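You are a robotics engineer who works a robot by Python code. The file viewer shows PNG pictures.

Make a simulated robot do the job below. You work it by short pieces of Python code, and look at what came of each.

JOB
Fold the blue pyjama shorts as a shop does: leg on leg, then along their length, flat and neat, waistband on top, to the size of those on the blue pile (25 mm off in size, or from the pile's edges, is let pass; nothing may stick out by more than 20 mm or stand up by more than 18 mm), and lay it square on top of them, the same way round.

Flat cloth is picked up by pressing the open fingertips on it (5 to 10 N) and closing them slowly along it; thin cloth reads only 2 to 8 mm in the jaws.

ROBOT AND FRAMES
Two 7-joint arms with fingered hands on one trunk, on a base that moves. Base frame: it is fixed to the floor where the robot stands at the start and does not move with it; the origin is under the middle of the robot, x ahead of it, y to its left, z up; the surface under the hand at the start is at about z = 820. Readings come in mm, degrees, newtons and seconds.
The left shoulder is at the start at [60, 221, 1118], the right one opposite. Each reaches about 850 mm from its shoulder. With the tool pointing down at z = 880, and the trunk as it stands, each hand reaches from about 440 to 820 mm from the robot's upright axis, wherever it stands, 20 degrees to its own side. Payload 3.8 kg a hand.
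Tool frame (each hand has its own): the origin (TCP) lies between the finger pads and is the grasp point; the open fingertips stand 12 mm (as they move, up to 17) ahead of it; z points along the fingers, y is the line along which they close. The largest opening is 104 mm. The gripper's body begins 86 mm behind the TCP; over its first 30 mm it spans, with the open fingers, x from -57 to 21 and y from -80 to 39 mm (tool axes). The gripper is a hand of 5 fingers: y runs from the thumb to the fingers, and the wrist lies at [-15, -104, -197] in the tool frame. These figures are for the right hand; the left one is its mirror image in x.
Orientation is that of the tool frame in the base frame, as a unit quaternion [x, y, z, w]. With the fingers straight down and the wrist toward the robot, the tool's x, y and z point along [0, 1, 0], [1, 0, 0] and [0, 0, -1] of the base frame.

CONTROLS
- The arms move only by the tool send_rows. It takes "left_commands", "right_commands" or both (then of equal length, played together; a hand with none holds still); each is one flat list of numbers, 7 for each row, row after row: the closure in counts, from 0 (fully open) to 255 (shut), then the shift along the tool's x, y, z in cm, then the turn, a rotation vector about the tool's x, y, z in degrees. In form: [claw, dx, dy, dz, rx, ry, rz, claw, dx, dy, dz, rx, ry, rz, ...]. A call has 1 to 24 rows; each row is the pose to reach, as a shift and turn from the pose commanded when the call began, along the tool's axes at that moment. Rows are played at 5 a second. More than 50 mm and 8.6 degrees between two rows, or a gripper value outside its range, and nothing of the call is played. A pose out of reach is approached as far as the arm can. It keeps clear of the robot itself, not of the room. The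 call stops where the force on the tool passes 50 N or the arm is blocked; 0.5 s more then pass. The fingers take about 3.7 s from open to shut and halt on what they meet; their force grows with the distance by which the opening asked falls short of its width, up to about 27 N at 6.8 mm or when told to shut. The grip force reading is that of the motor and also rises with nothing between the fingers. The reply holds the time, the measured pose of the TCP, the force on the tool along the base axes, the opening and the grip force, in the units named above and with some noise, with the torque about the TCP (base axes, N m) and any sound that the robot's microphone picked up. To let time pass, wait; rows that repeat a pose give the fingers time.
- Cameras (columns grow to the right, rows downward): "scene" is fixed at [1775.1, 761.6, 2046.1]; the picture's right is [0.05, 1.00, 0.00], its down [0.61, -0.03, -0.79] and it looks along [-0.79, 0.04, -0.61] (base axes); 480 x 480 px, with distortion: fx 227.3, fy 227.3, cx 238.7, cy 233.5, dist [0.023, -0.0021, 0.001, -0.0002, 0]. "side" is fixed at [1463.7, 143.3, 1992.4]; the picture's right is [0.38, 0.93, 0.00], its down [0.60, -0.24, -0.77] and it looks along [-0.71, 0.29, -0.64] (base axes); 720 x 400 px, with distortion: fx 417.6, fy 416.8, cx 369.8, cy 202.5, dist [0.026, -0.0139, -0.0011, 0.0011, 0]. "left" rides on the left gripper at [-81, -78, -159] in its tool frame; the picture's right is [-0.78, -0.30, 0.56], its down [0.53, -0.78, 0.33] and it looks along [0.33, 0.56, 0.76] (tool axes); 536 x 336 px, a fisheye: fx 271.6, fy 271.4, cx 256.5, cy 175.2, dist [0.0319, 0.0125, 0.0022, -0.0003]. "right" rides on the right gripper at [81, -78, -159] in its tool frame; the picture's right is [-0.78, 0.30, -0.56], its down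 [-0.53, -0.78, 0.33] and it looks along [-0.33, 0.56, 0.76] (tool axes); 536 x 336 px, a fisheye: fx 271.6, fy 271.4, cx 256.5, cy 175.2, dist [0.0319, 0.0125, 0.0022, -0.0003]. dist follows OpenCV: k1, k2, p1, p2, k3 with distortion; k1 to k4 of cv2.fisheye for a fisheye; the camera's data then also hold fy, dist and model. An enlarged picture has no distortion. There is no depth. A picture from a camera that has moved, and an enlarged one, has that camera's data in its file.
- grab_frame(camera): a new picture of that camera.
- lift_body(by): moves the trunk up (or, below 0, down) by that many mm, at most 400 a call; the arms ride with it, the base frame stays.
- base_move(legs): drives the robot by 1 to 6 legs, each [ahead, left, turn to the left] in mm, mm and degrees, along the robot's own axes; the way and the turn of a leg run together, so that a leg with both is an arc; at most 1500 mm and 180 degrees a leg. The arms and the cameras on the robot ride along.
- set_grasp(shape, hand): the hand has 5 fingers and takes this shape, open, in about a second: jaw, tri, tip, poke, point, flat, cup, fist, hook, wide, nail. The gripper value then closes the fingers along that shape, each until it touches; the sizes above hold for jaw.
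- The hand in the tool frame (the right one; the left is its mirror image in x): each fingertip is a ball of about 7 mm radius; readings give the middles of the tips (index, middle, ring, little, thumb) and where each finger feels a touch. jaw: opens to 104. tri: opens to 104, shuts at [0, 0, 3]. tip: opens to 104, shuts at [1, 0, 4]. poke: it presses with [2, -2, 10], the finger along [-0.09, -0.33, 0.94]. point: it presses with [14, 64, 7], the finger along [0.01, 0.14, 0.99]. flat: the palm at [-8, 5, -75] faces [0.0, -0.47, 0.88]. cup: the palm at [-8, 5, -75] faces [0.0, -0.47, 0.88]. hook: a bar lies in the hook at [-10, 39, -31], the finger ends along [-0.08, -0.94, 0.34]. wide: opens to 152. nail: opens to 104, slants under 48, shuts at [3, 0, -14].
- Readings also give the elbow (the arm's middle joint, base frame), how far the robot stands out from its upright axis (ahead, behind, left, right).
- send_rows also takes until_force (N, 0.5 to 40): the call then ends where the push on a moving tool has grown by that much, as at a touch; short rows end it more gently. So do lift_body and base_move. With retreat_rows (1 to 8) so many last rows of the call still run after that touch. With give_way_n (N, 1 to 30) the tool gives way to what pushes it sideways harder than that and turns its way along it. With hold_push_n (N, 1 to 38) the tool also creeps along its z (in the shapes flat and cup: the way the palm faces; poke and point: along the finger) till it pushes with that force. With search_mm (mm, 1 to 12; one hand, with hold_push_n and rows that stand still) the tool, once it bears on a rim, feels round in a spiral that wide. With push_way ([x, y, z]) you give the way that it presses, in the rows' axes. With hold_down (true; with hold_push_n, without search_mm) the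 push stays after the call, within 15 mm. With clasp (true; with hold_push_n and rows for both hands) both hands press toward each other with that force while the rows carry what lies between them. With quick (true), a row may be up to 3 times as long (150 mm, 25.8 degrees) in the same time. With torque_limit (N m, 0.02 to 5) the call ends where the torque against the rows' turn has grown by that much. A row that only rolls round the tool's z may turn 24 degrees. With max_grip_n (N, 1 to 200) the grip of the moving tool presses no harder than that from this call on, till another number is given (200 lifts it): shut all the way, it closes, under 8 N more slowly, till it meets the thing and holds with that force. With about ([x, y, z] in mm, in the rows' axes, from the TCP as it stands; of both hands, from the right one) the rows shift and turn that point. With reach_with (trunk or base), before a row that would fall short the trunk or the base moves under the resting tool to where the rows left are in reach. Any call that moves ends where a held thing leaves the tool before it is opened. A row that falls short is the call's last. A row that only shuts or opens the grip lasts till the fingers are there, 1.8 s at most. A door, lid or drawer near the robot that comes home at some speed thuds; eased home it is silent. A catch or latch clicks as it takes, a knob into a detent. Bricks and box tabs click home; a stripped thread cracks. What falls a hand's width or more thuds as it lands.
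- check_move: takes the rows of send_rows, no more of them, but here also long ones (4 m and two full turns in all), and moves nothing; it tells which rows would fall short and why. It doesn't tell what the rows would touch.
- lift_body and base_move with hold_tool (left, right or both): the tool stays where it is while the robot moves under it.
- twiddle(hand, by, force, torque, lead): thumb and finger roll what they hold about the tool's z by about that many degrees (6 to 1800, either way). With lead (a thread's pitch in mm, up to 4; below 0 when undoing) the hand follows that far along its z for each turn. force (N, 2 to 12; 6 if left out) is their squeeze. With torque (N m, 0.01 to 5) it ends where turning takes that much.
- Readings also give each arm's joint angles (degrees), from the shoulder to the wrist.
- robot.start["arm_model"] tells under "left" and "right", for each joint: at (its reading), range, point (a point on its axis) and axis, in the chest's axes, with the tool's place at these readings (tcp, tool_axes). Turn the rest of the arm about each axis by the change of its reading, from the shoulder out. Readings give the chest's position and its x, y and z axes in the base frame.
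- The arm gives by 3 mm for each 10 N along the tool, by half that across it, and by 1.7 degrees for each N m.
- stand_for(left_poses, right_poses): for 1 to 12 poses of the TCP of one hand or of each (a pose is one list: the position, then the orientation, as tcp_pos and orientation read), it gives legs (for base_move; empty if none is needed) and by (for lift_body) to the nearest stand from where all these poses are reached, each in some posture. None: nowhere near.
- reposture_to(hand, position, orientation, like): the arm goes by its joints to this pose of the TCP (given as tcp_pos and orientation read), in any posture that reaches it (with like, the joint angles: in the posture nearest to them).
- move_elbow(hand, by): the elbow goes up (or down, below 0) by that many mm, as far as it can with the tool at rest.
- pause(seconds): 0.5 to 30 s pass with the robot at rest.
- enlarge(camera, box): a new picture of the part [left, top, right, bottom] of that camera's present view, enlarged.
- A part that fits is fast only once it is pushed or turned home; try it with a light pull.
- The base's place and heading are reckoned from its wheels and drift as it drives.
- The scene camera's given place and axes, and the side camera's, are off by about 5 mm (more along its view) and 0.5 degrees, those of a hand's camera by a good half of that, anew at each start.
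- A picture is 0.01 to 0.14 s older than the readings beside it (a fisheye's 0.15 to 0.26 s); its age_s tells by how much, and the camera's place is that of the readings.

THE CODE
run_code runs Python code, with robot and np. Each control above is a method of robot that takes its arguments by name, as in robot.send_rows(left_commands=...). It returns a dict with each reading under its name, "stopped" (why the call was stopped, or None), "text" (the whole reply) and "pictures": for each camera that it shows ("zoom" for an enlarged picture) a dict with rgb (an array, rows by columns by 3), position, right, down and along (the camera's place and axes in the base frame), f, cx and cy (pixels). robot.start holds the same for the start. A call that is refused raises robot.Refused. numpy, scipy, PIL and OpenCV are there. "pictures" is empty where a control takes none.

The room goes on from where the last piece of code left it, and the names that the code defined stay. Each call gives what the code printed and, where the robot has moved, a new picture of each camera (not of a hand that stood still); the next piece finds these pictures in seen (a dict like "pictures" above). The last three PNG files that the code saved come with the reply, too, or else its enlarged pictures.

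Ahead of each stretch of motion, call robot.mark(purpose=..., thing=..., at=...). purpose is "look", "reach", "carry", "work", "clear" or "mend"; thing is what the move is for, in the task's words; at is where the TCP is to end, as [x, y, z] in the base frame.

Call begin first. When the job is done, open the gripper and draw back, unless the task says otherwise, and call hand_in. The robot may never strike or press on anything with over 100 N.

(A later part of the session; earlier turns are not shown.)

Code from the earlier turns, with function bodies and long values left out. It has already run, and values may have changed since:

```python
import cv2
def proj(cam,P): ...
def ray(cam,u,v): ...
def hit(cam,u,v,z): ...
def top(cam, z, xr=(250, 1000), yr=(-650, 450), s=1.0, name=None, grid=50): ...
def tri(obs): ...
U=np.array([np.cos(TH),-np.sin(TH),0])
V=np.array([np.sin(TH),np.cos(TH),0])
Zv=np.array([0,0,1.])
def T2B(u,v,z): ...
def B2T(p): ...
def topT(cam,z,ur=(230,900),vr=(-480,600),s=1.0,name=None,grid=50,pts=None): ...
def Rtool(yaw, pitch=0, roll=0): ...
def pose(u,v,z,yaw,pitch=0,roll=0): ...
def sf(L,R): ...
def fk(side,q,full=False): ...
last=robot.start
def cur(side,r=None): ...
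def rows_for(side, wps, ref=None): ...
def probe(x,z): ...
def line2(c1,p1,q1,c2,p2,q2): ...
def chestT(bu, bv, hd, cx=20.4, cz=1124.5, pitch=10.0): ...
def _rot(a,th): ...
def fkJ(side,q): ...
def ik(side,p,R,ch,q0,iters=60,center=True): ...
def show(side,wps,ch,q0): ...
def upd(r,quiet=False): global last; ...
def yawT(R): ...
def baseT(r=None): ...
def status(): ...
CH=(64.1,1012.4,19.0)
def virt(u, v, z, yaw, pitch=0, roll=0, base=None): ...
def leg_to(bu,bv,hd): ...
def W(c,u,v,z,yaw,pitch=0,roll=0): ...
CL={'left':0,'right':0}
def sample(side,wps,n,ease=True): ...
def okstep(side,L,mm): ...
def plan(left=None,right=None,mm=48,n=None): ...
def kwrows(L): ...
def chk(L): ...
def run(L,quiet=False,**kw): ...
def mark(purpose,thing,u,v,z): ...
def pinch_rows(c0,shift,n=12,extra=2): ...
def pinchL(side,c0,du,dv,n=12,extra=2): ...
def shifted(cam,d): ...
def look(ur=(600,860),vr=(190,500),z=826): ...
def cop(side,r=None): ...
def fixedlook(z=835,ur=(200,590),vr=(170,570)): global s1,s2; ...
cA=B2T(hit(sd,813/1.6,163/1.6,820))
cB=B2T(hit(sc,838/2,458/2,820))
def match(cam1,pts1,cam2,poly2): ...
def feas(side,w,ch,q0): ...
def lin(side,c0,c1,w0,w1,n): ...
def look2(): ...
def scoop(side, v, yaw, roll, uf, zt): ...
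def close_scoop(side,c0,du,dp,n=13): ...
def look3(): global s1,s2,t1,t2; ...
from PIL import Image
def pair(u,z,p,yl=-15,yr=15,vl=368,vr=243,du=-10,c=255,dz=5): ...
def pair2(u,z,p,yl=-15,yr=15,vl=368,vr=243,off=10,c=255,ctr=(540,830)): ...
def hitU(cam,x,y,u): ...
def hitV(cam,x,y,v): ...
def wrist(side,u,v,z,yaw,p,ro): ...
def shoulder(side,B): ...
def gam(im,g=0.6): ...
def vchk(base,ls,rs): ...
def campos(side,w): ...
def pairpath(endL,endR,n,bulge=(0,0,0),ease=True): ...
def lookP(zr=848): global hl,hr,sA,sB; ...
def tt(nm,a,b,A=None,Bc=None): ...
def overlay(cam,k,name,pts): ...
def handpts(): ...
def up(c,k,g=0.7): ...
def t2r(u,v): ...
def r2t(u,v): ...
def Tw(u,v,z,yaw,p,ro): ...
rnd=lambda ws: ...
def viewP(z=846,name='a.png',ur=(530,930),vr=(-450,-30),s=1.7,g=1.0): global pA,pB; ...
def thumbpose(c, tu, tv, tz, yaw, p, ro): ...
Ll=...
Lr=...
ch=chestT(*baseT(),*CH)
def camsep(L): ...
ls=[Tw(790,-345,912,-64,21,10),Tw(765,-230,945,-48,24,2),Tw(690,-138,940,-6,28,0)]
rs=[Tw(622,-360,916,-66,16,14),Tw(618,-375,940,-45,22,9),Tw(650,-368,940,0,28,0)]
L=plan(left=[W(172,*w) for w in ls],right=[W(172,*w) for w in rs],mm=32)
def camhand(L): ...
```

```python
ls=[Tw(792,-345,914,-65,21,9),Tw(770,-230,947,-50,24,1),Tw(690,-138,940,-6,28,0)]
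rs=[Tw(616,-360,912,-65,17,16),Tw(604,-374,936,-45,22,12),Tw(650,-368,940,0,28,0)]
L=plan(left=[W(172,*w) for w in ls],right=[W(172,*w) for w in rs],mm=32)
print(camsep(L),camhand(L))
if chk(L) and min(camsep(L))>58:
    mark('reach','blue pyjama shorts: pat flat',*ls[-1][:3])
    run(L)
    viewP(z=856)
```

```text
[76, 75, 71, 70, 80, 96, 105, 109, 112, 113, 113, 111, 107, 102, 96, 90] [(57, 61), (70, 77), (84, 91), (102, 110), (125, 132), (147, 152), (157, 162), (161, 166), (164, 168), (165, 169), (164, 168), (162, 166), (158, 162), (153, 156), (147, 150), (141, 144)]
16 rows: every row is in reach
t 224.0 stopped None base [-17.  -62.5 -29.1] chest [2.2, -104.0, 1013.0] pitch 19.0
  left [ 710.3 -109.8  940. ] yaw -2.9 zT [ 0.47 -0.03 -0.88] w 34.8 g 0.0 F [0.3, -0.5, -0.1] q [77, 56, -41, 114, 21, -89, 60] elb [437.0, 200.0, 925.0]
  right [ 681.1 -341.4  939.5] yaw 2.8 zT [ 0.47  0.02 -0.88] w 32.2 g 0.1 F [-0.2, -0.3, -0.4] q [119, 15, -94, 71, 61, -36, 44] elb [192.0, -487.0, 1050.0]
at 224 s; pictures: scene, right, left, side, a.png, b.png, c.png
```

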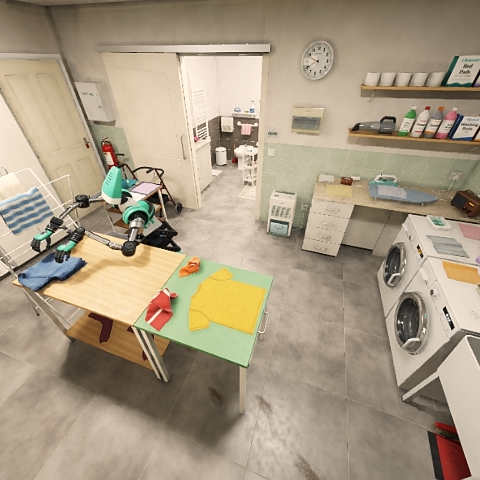

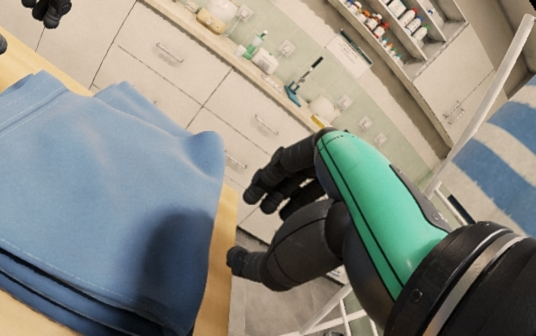

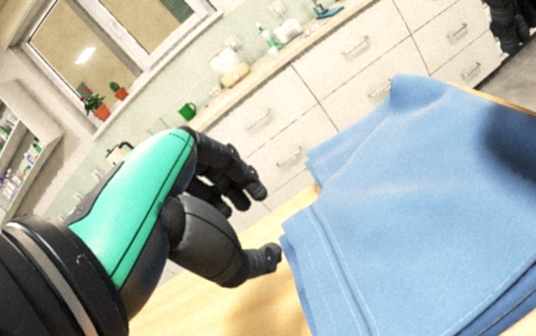

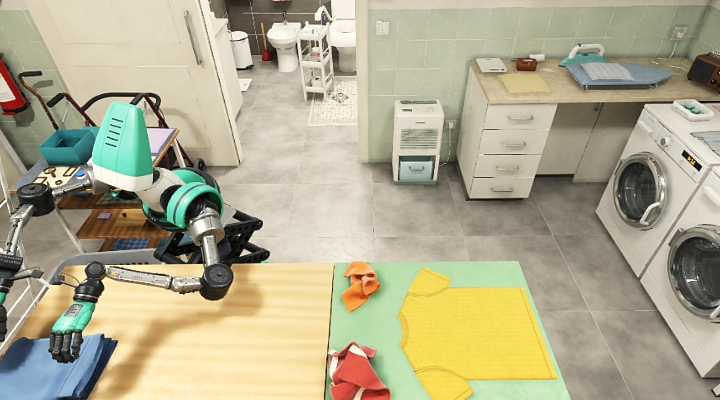

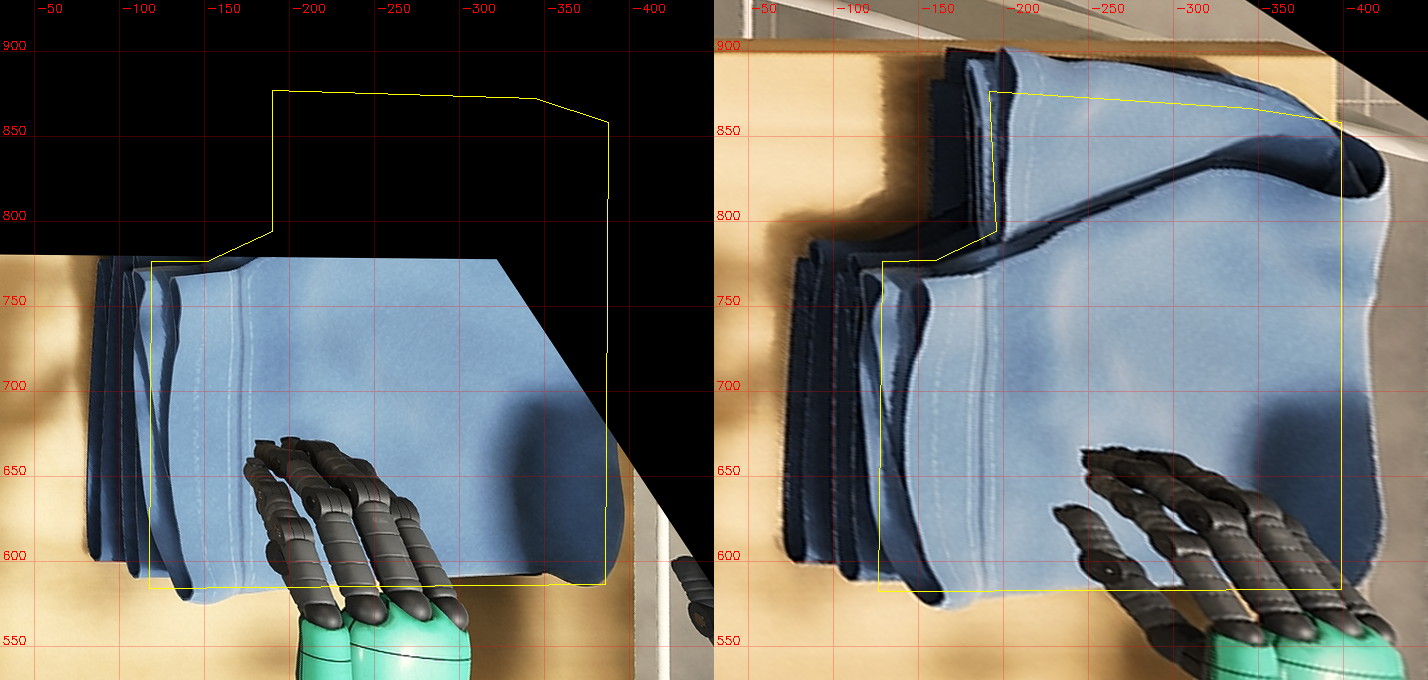

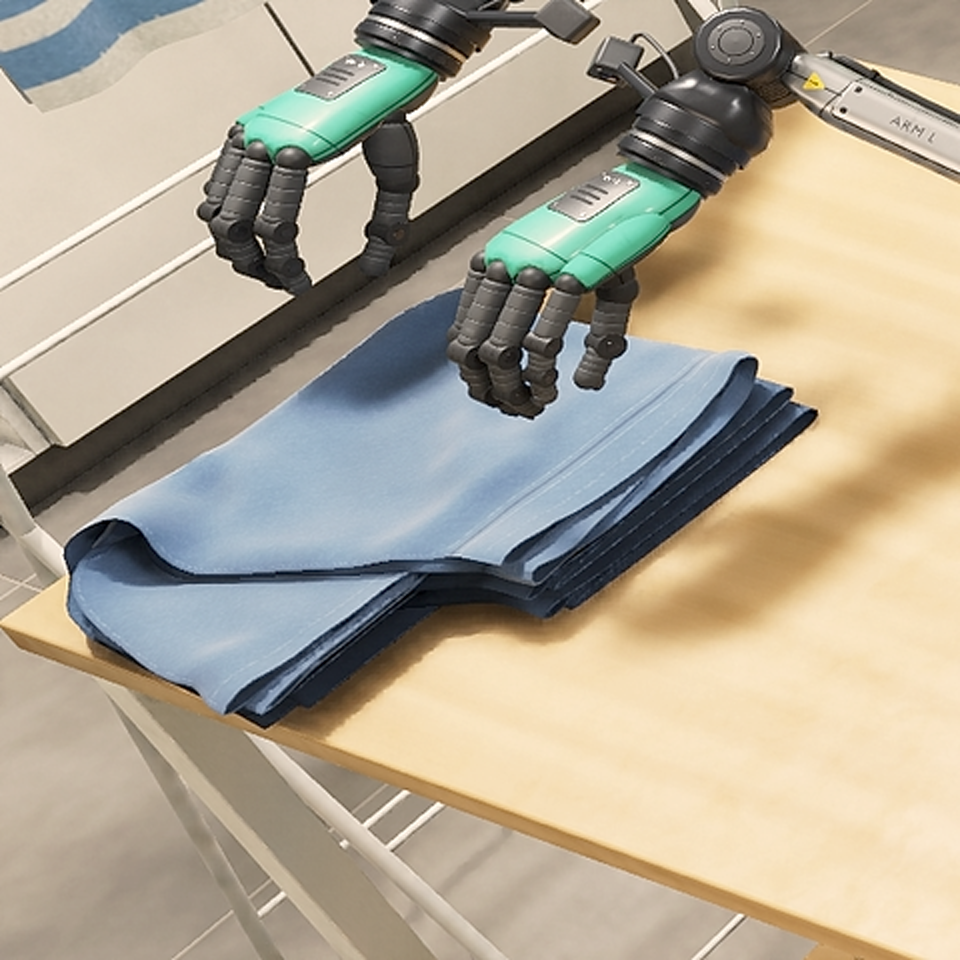

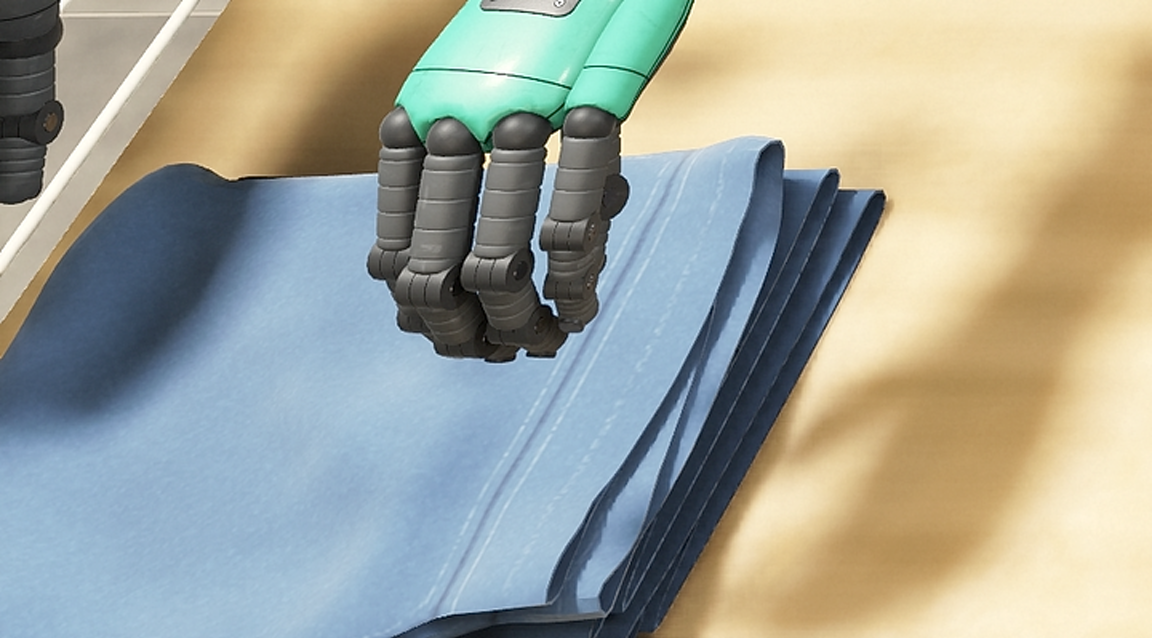

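```python
tl=robot.enlarge(camera='left',box=[265,60,536,336])['pictures']['zoom']; tr=robot.enlarge(camera='right',box=[0,55,270,336])['pictures']['zoom']
Image.fromarray(up(tl,2,1.3)).save('a.png'); Image.fromarray(up(tr,2,1.0)).save('b.png')
hl=robot.grab_frame(camera='left')['pictures']['left']; hr=robot.grab_frame(camera='right')['pictures']['right']
Image.fromarray(np.hstack([topT(c,zr,ur=(550,950),vr=(-430,-30),s=1.6) for c,zr in ((hl,858),(hr,862))])).save('c.png')
print(B2T(hl['position']),B2T(hr['position']))
```

```text
[ 562.39348054 -182.15702853 1044.7       ] [ 535.26007309 -267.43532706 1044.8       ]
at 224 s; pictures: a.png, b.png, c.png
```

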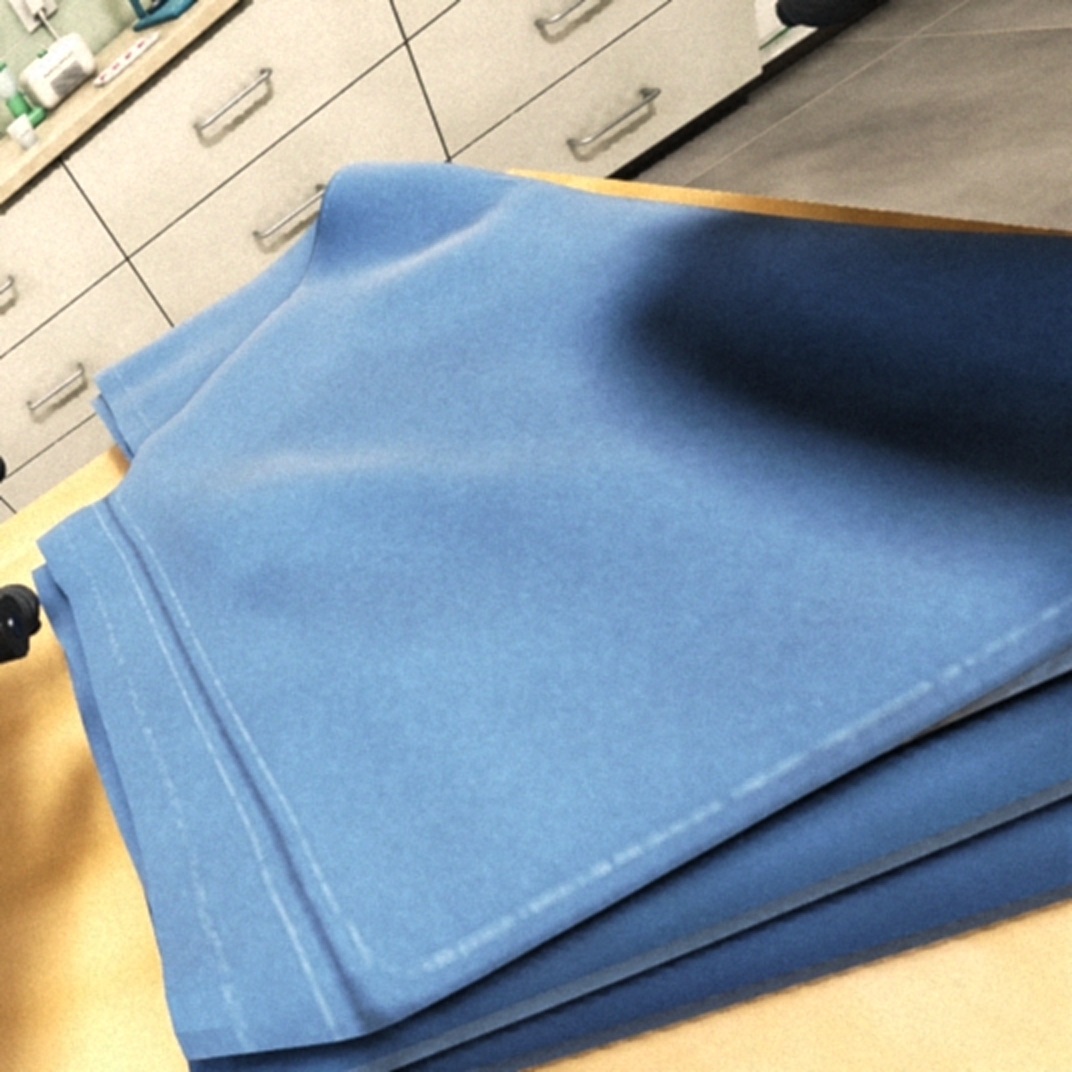

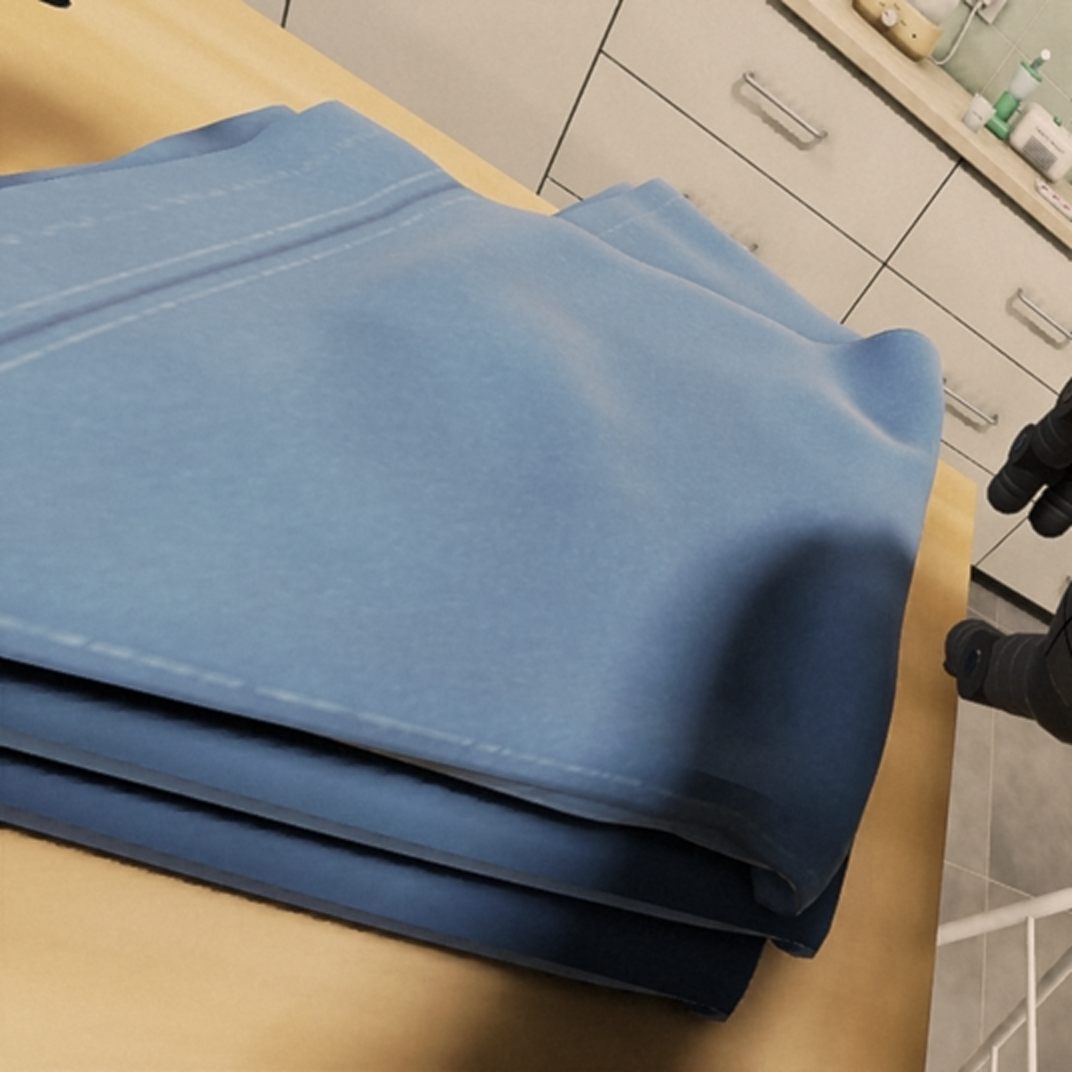

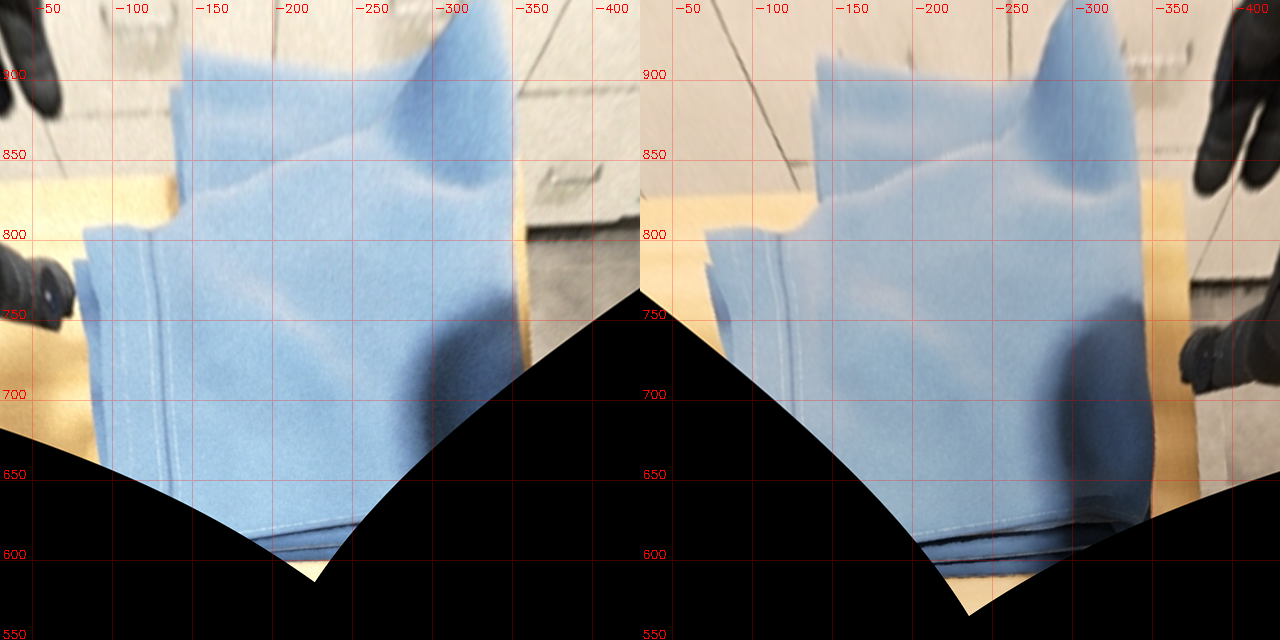

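```python
mark('reach','blue pyjama shorts: pat flat',*B2T(cur('left')[0]))
r=robot.set_grasp(shape='flat',hand='left'); upd(r,True)
r=robot.set_grasp(shape='flat',hand='right'); upd(r)
CL['left']=0; CL['right']=0
for s in ('left','right'):
    p,R=cur(s); print(s,last[s+'_fingertips'],[np.round(B2T(R@np.array(t))).tolist() for t in last[s+'_fingertips']])
za=robot.enlarge(camera='scene',box=[20,205,100,285])['pictures']['zoom']
tl=robot.grab_frame(camera='left')['pictures']['left']; tr=robot.grab_frame(camera='right')['pictures']['right']
Image.fromarray(up(za,2,.8)).save('a.png'); Image.fromarray(np.hstack([up(tl,1.5,.8),up(tr,1.5,.8)])).save('b.png')
zb=robot.enlarge(camera='side',box=[0,260,140,400])['pictures']['zoom']; Image.fromarray(up(zb,1.6,.8)).save('c.png')
```

```text
t 225.8 stopped None base [-17.  -62.5 -29.1] chest [2.2, -104.0, 1013.1] pitch 19.0
  left [ 710.3 -109.9  940.1] yaw -3.1 zT [ 0.47 -0.03 -0.88] w 96.0 g 0.2 F [0.3, -0.4, -0.1] q [77, 56, -41, 114, 21, -89, 60] elb [437.0, 199.0, 925.0]
  right [ 681.3 -341.5  940. ] yaw 2.7 zT [ 0.46  0.02 -0.89] w 96.0 g 0.0 F [-0.2, -0.3, -0.3] q [119, 15, -94, 71, 61, -36, 44] elb [192.0, -487.0, 1050.0]
left [[-12.1, 96.0, -25.0], [10.7, 106.7, -20.4], [33.0, 97.5, -23.8], [54.5, 75.8, -37.2], [-43.2, 56.2, -47.0]] [[73.0, -16.0, 67.0], [85.0, 6.0, 68.0], [77.0, 29.0, 66.0], [53.0, 52.0, 68.0], [25.0, -44.0, 68.0]]
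right [[12.6, 90.5, -18.7], [-10.5, 103.9, -16.1], [-31.6, 95.2, -20.9], [-53.9, 70.7, -30.5], [44.7, 55.3, -46.3]] [[71.0, 16.0, 59.0], [85.0, -6.0, 63.0], [76.0, -28.0, 63.0], [51.0, -52.0, 60.0], [25.0, 46.0, 67.0]]
at 226 s; pictures: scene, right, left, side, a.png, b.png, c.png
```

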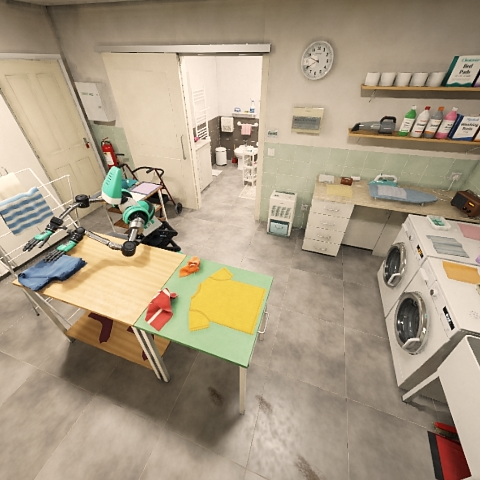

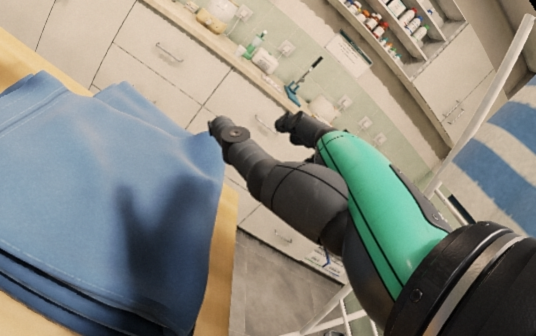

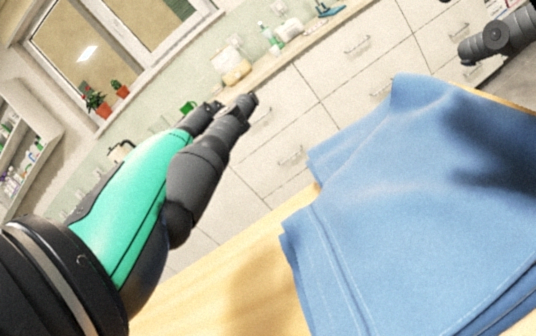

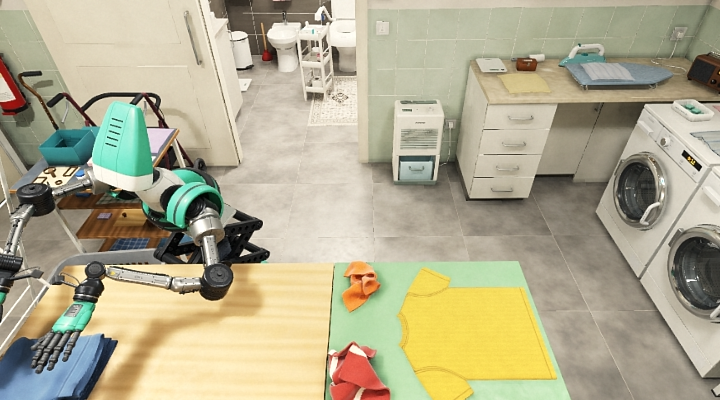

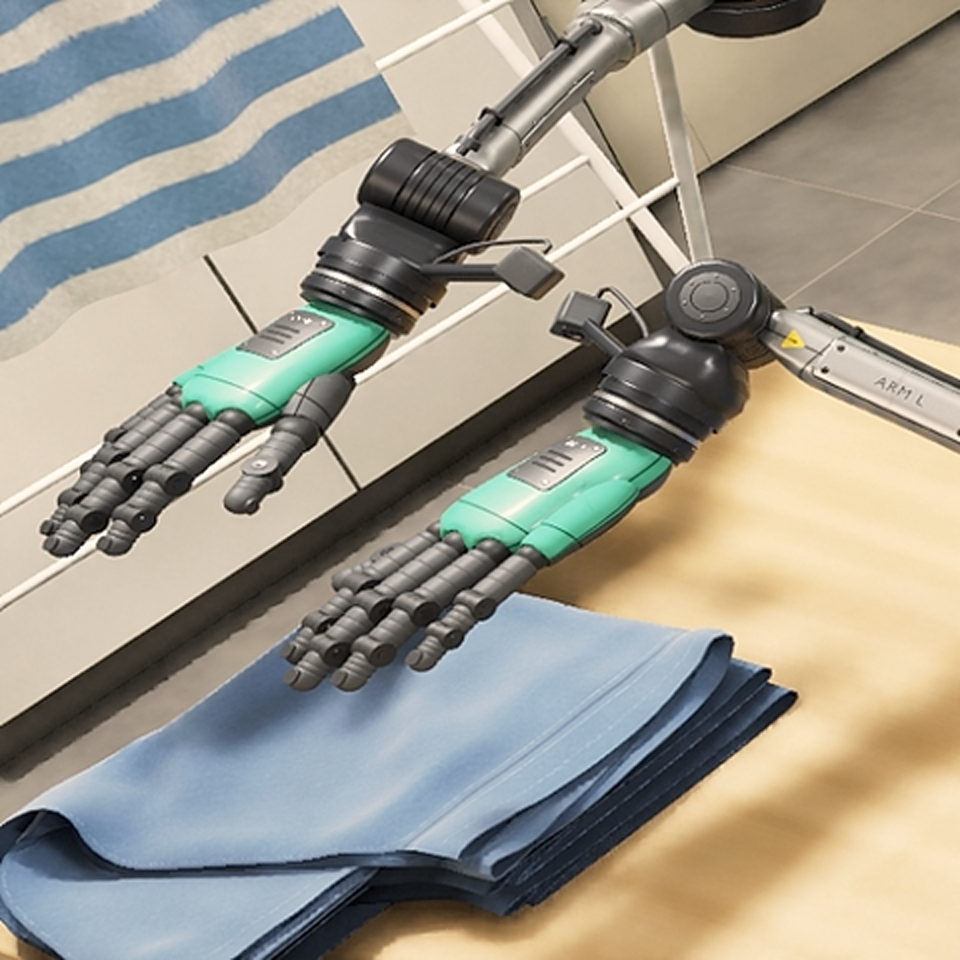

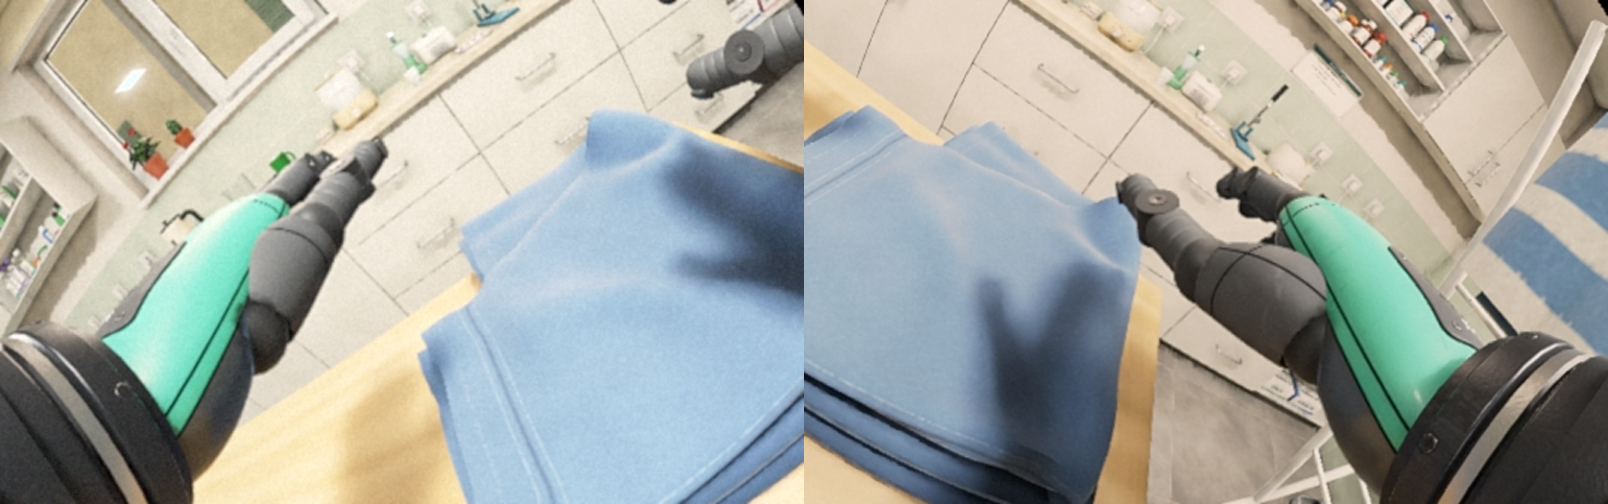

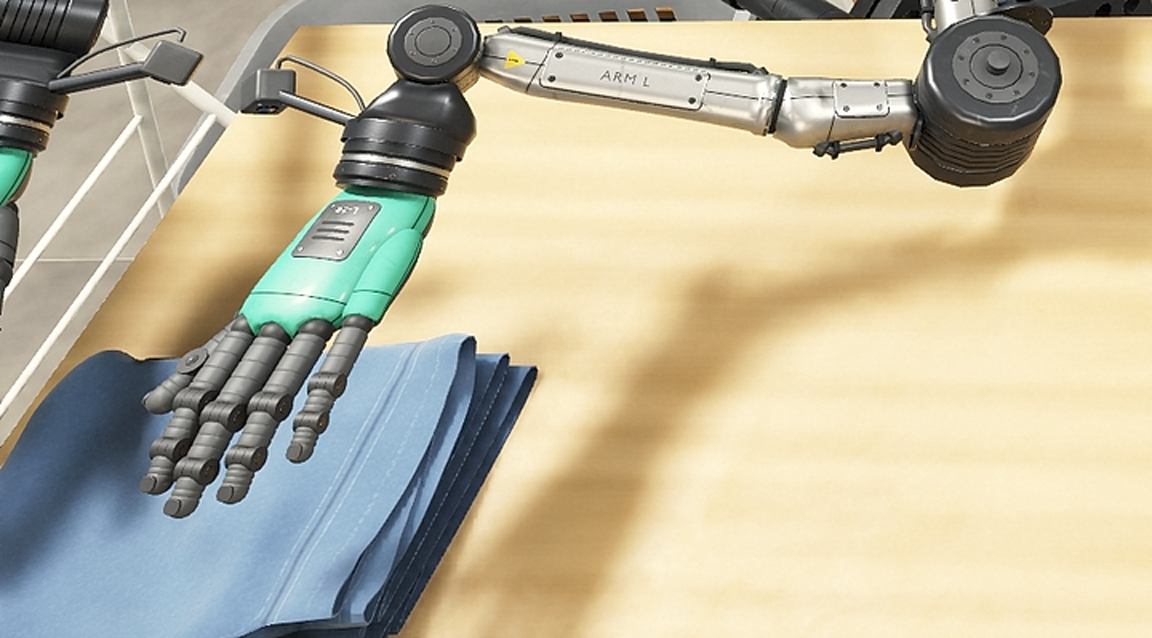

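```python
tr=robot.enlarge(camera='right',box=[0,55,270,336])['pictures']['zoom']; tl=robot.enlarge(camera='left',box=[265,60,536,336])['pictures']['zoom']
for nm,(x,y),z in (('pile top corner',(812,957),843),('pile low corner',(724,1020),829),('my corner',(797,915),864),('apex650',(885,740),864),('apex750',(912,560),864),('apex800',(935,460),866),('table edge',(940,920),823),('table edge2',(975,490),823),('pile near edge',(400,840),843),('my near edge',(400,757),857)):
    p=B2T(hit(tr,x/2,y/2,z)); print(nm,np.round(p),np.round(r2t(*p[:2])))
def frontview(cam,u,vr=(-430,-50),zr=(810,920),s=3.0):
    Y=vr[1]-(np.arange(int((vr[1]-vr[0])*s))+.5)/s; Z=zr[1]-(np.arange(int((zr[1]-zr[0])*s))+.5)/s
    P=u*U+Y[None,:,None]*V+Z[:,None,None]*Zv; uv=proj(cam,P).astype(np.float32)
    im=gam(cv2.remap(np.ascontiguousarray(cam['rgb']),uv[...,0],uv[...,1],cv2.INTER_CUBIC),.7).copy()
    for z in range(int(zr[0]),int(zr[1]),10):
        r=int((zr[1]-z)*s); cv2.line(im,(0,r),(im.shape[1],r),(255,80,80),1) if z%20==0 else None; cv2.putText(im,str(z),(2,r-2),0,.4,(255,0,0),1)
    for y in range(int(np.ceil(vr[0]/50))*50,int(vr[1]),50):
        c=int((vr[1]-y)*s); cv2.line(im,(c,0),(c,im.shape[0]),(255,80,80),1); cv2.putText(im,str(y),(c+2,12),0,.4,(255,0,0),1)
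    return im
pA=robot.enlarge(camera='scene',box=[12,252,72,306])['pictures']['zoom']; pAs=shifted(pA,cA-cB)
Image.fromarray(np.vstack([frontview(tr,617),frontview(tl,606),frontview(pAs,848,vr=(-450,-70))])).save('a.png')
```

```text
pile top corner [ 618. -355.  843.] [ 586. -379.]
pile low corner [ 605. -342.  829.] [ 574. -365.]
my corner [ 617. -339.  864.] [ 586. -363.]
apex650 [ 671. -352.  864.] [ 639. -377.]
apex750 [ 753. -344.  864.] [ 722. -374.]
apex800 [ 828. -341.  866.] [ 796. -374.]
table edge [ 649. -407.  823.] [ 615. -432.]
table edge2 [ 895. -392.  823.] [ 861. -428.]
pile near edge [ 611. -255.  843.] [ 584. -278.]
my near edge [ 619. -245.  857.] [ 593. -268.]
at 226 s; pictures: a.png
```

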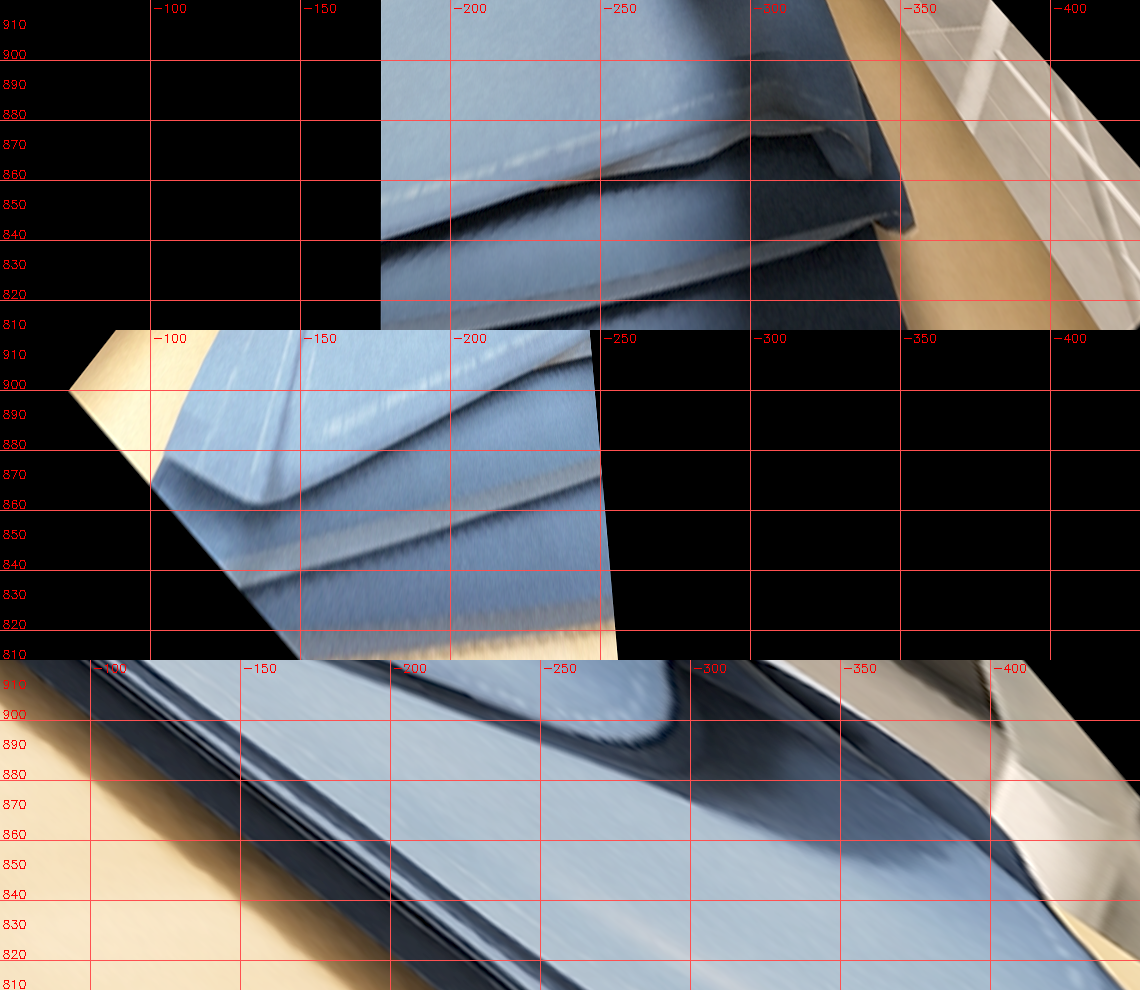

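```python
mark('reach','blue pyjama shorts: pat flat',668,-108,830)
r=robot.move_elbow(hand='left',by=70); upd(r)
L=plan(left=[W(0,668,-108,830,0,30,0)],right=[W(0,684,-335,838,2.7,30,0)],mm=26)
print(camsep(L))
if chk(L):
    run(L,until_force=None) if False else run(L)
```

```text
t 227.1 stopped None base [-16.9 -62.4 -29.1] chest [2.5, -104.3, 1012.6] pitch 19.1
  left [ 710.8 -109.7  940.1] yaw -3.0 zT [ 0.46 -0.03 -0.88] w 96.0 g 0.1 F [-0.5, -0.4, -0.2] q [104, 65, -73, 114, 31, -82, 73] elb [436.0, 224.0, 996.0]
  right [ 681.5 -341.6  939.7] yaw 2.7 zT [ 0.46  0.02 -0.89] w 0.0 g 0.1 F [-0.2, -0.3, -0.4] q [119, 15, -94, 71, 61, -36, 44] elb [192.0, -487.0, 1049.0]
[86, 82, 79, 76, 74, 74]
6 rows: every row is in reach
t 229.6 stopped None base [-17.  -62.5 -29.1] chest [1.8, -103.3, 1014.4] pitch 18.9
  left [ 667.7 -107.1  830. ] yaw -0.6 zT [ 0.5   0.   -0.86] w 96.0 g 0.1 F [-0.3, -0.3, -0.3] q [91, 66, -80, 123, 13, -86, 89] elb [427.0, 233.0, 962.0]
  right [ 684.1 -335.5  837.6] yaw 3.0 zT [ 0.5   0.02 -0.87] w 0.0 g 0.1 F [-0.2, -0.5, -0.3] q [107, 15, -94, 72, 38, -30, 58] elb [195.0, -489.0, 988.0]
at 230 s; pictures: scene, right, left, side
```

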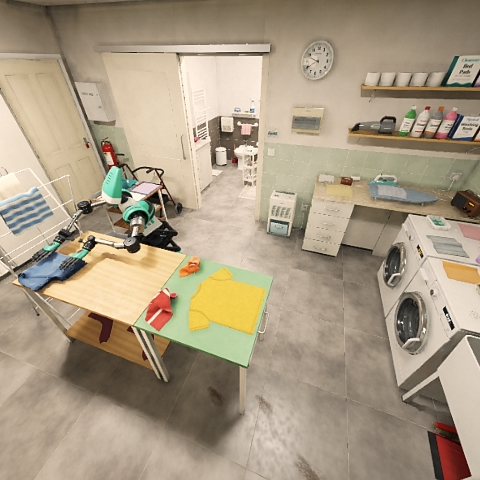

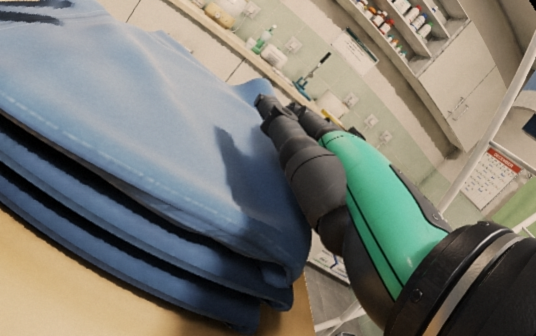

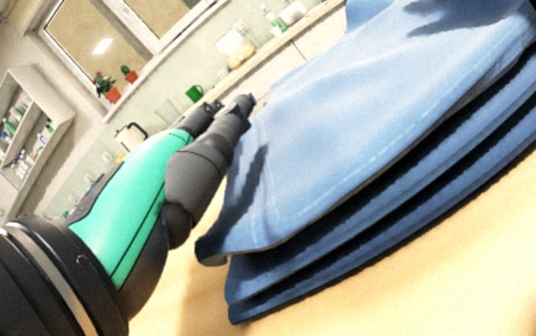

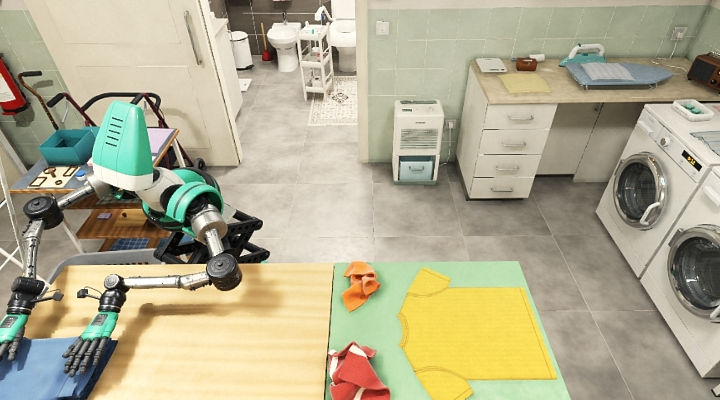

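```python
def prof_(name):
    a=robot.enlarge(camera='left',box=[170,0,536,336])['pictures']['zoom']; b=robot.enlarge(camera='right',box=[0,0,366,336])['pictures']['zoom']
    Image.fromarray(np.hstack([up(a,1.6,.8),up(b,1.6,.7)])).save(name); return a,b
b4=prof_('a.png')
mark('work','blue pyjama shorts: pat flat',668,-108,793)
L={s:[(0,)+cur(s)]*12 for s in ('left','right')}
r=run(L,hold_push_n=14)
print(r['left_fingertips'],r['right_fingertips'],r['left_moment'],r['right_moment'],cop('left'),cop('right'))
print([l for l in r['text'].split('\n') if 'touch' in l or 'feel' in l])
pr_=prof_('b.png')
za=robot.enlarge(camera='scene',box=[15,235,100,305])['pictures']['zoom']; Image.fromarray(up(za,2,.8)).save('c.png')
```

```text
t 232.5 stopped None base [-16.9 -62.6 -29.1] chest [-0.8, -102.1, 1014.9] pitch 18.7
  left [ 668.  -109.1  795.3] yaw 0.0 zT [ 0.5  -0.01 -0.87] w 96.0 g 0.0 F [-0.1, -2.9, 13.5] q [86, 65, -81, 121, 9, -84, 93] elb [426.0, 230.0, 949.0]
  right [ 684.5 -334.1  803.3] yaw 2.6 zT [ 0.5   0.04 -0.86] w 96.0 g 0.0 F [0.3, -1.2, 13.3] q [102, 14, -93, 70, 32, -28, 60] elb [196.0, -483.0, 963.0]
[[-12.1, 96.0, -25.0], [10.7, 106.7, -20.4], [33.0, 97.5, -23.8], [54.5, 75.8, -37.2], [-40.6, 57.3, -46.9]] [[11.1, 96.2, -25.6], [-11.1, 107.0, -19.9], [-31.2, 98.0, -23.7], [-54.9, 75.5, -36.5], [41.9, 55.9, -47.3]] [-0.02, 0.45, 0.13] [0.3, 0.06, -0.03] [-13.7 -26.4] [ 20. -10.]
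[]
at 233 s; pictures: scene, right, left, side, a.png, b.png, c.png
```

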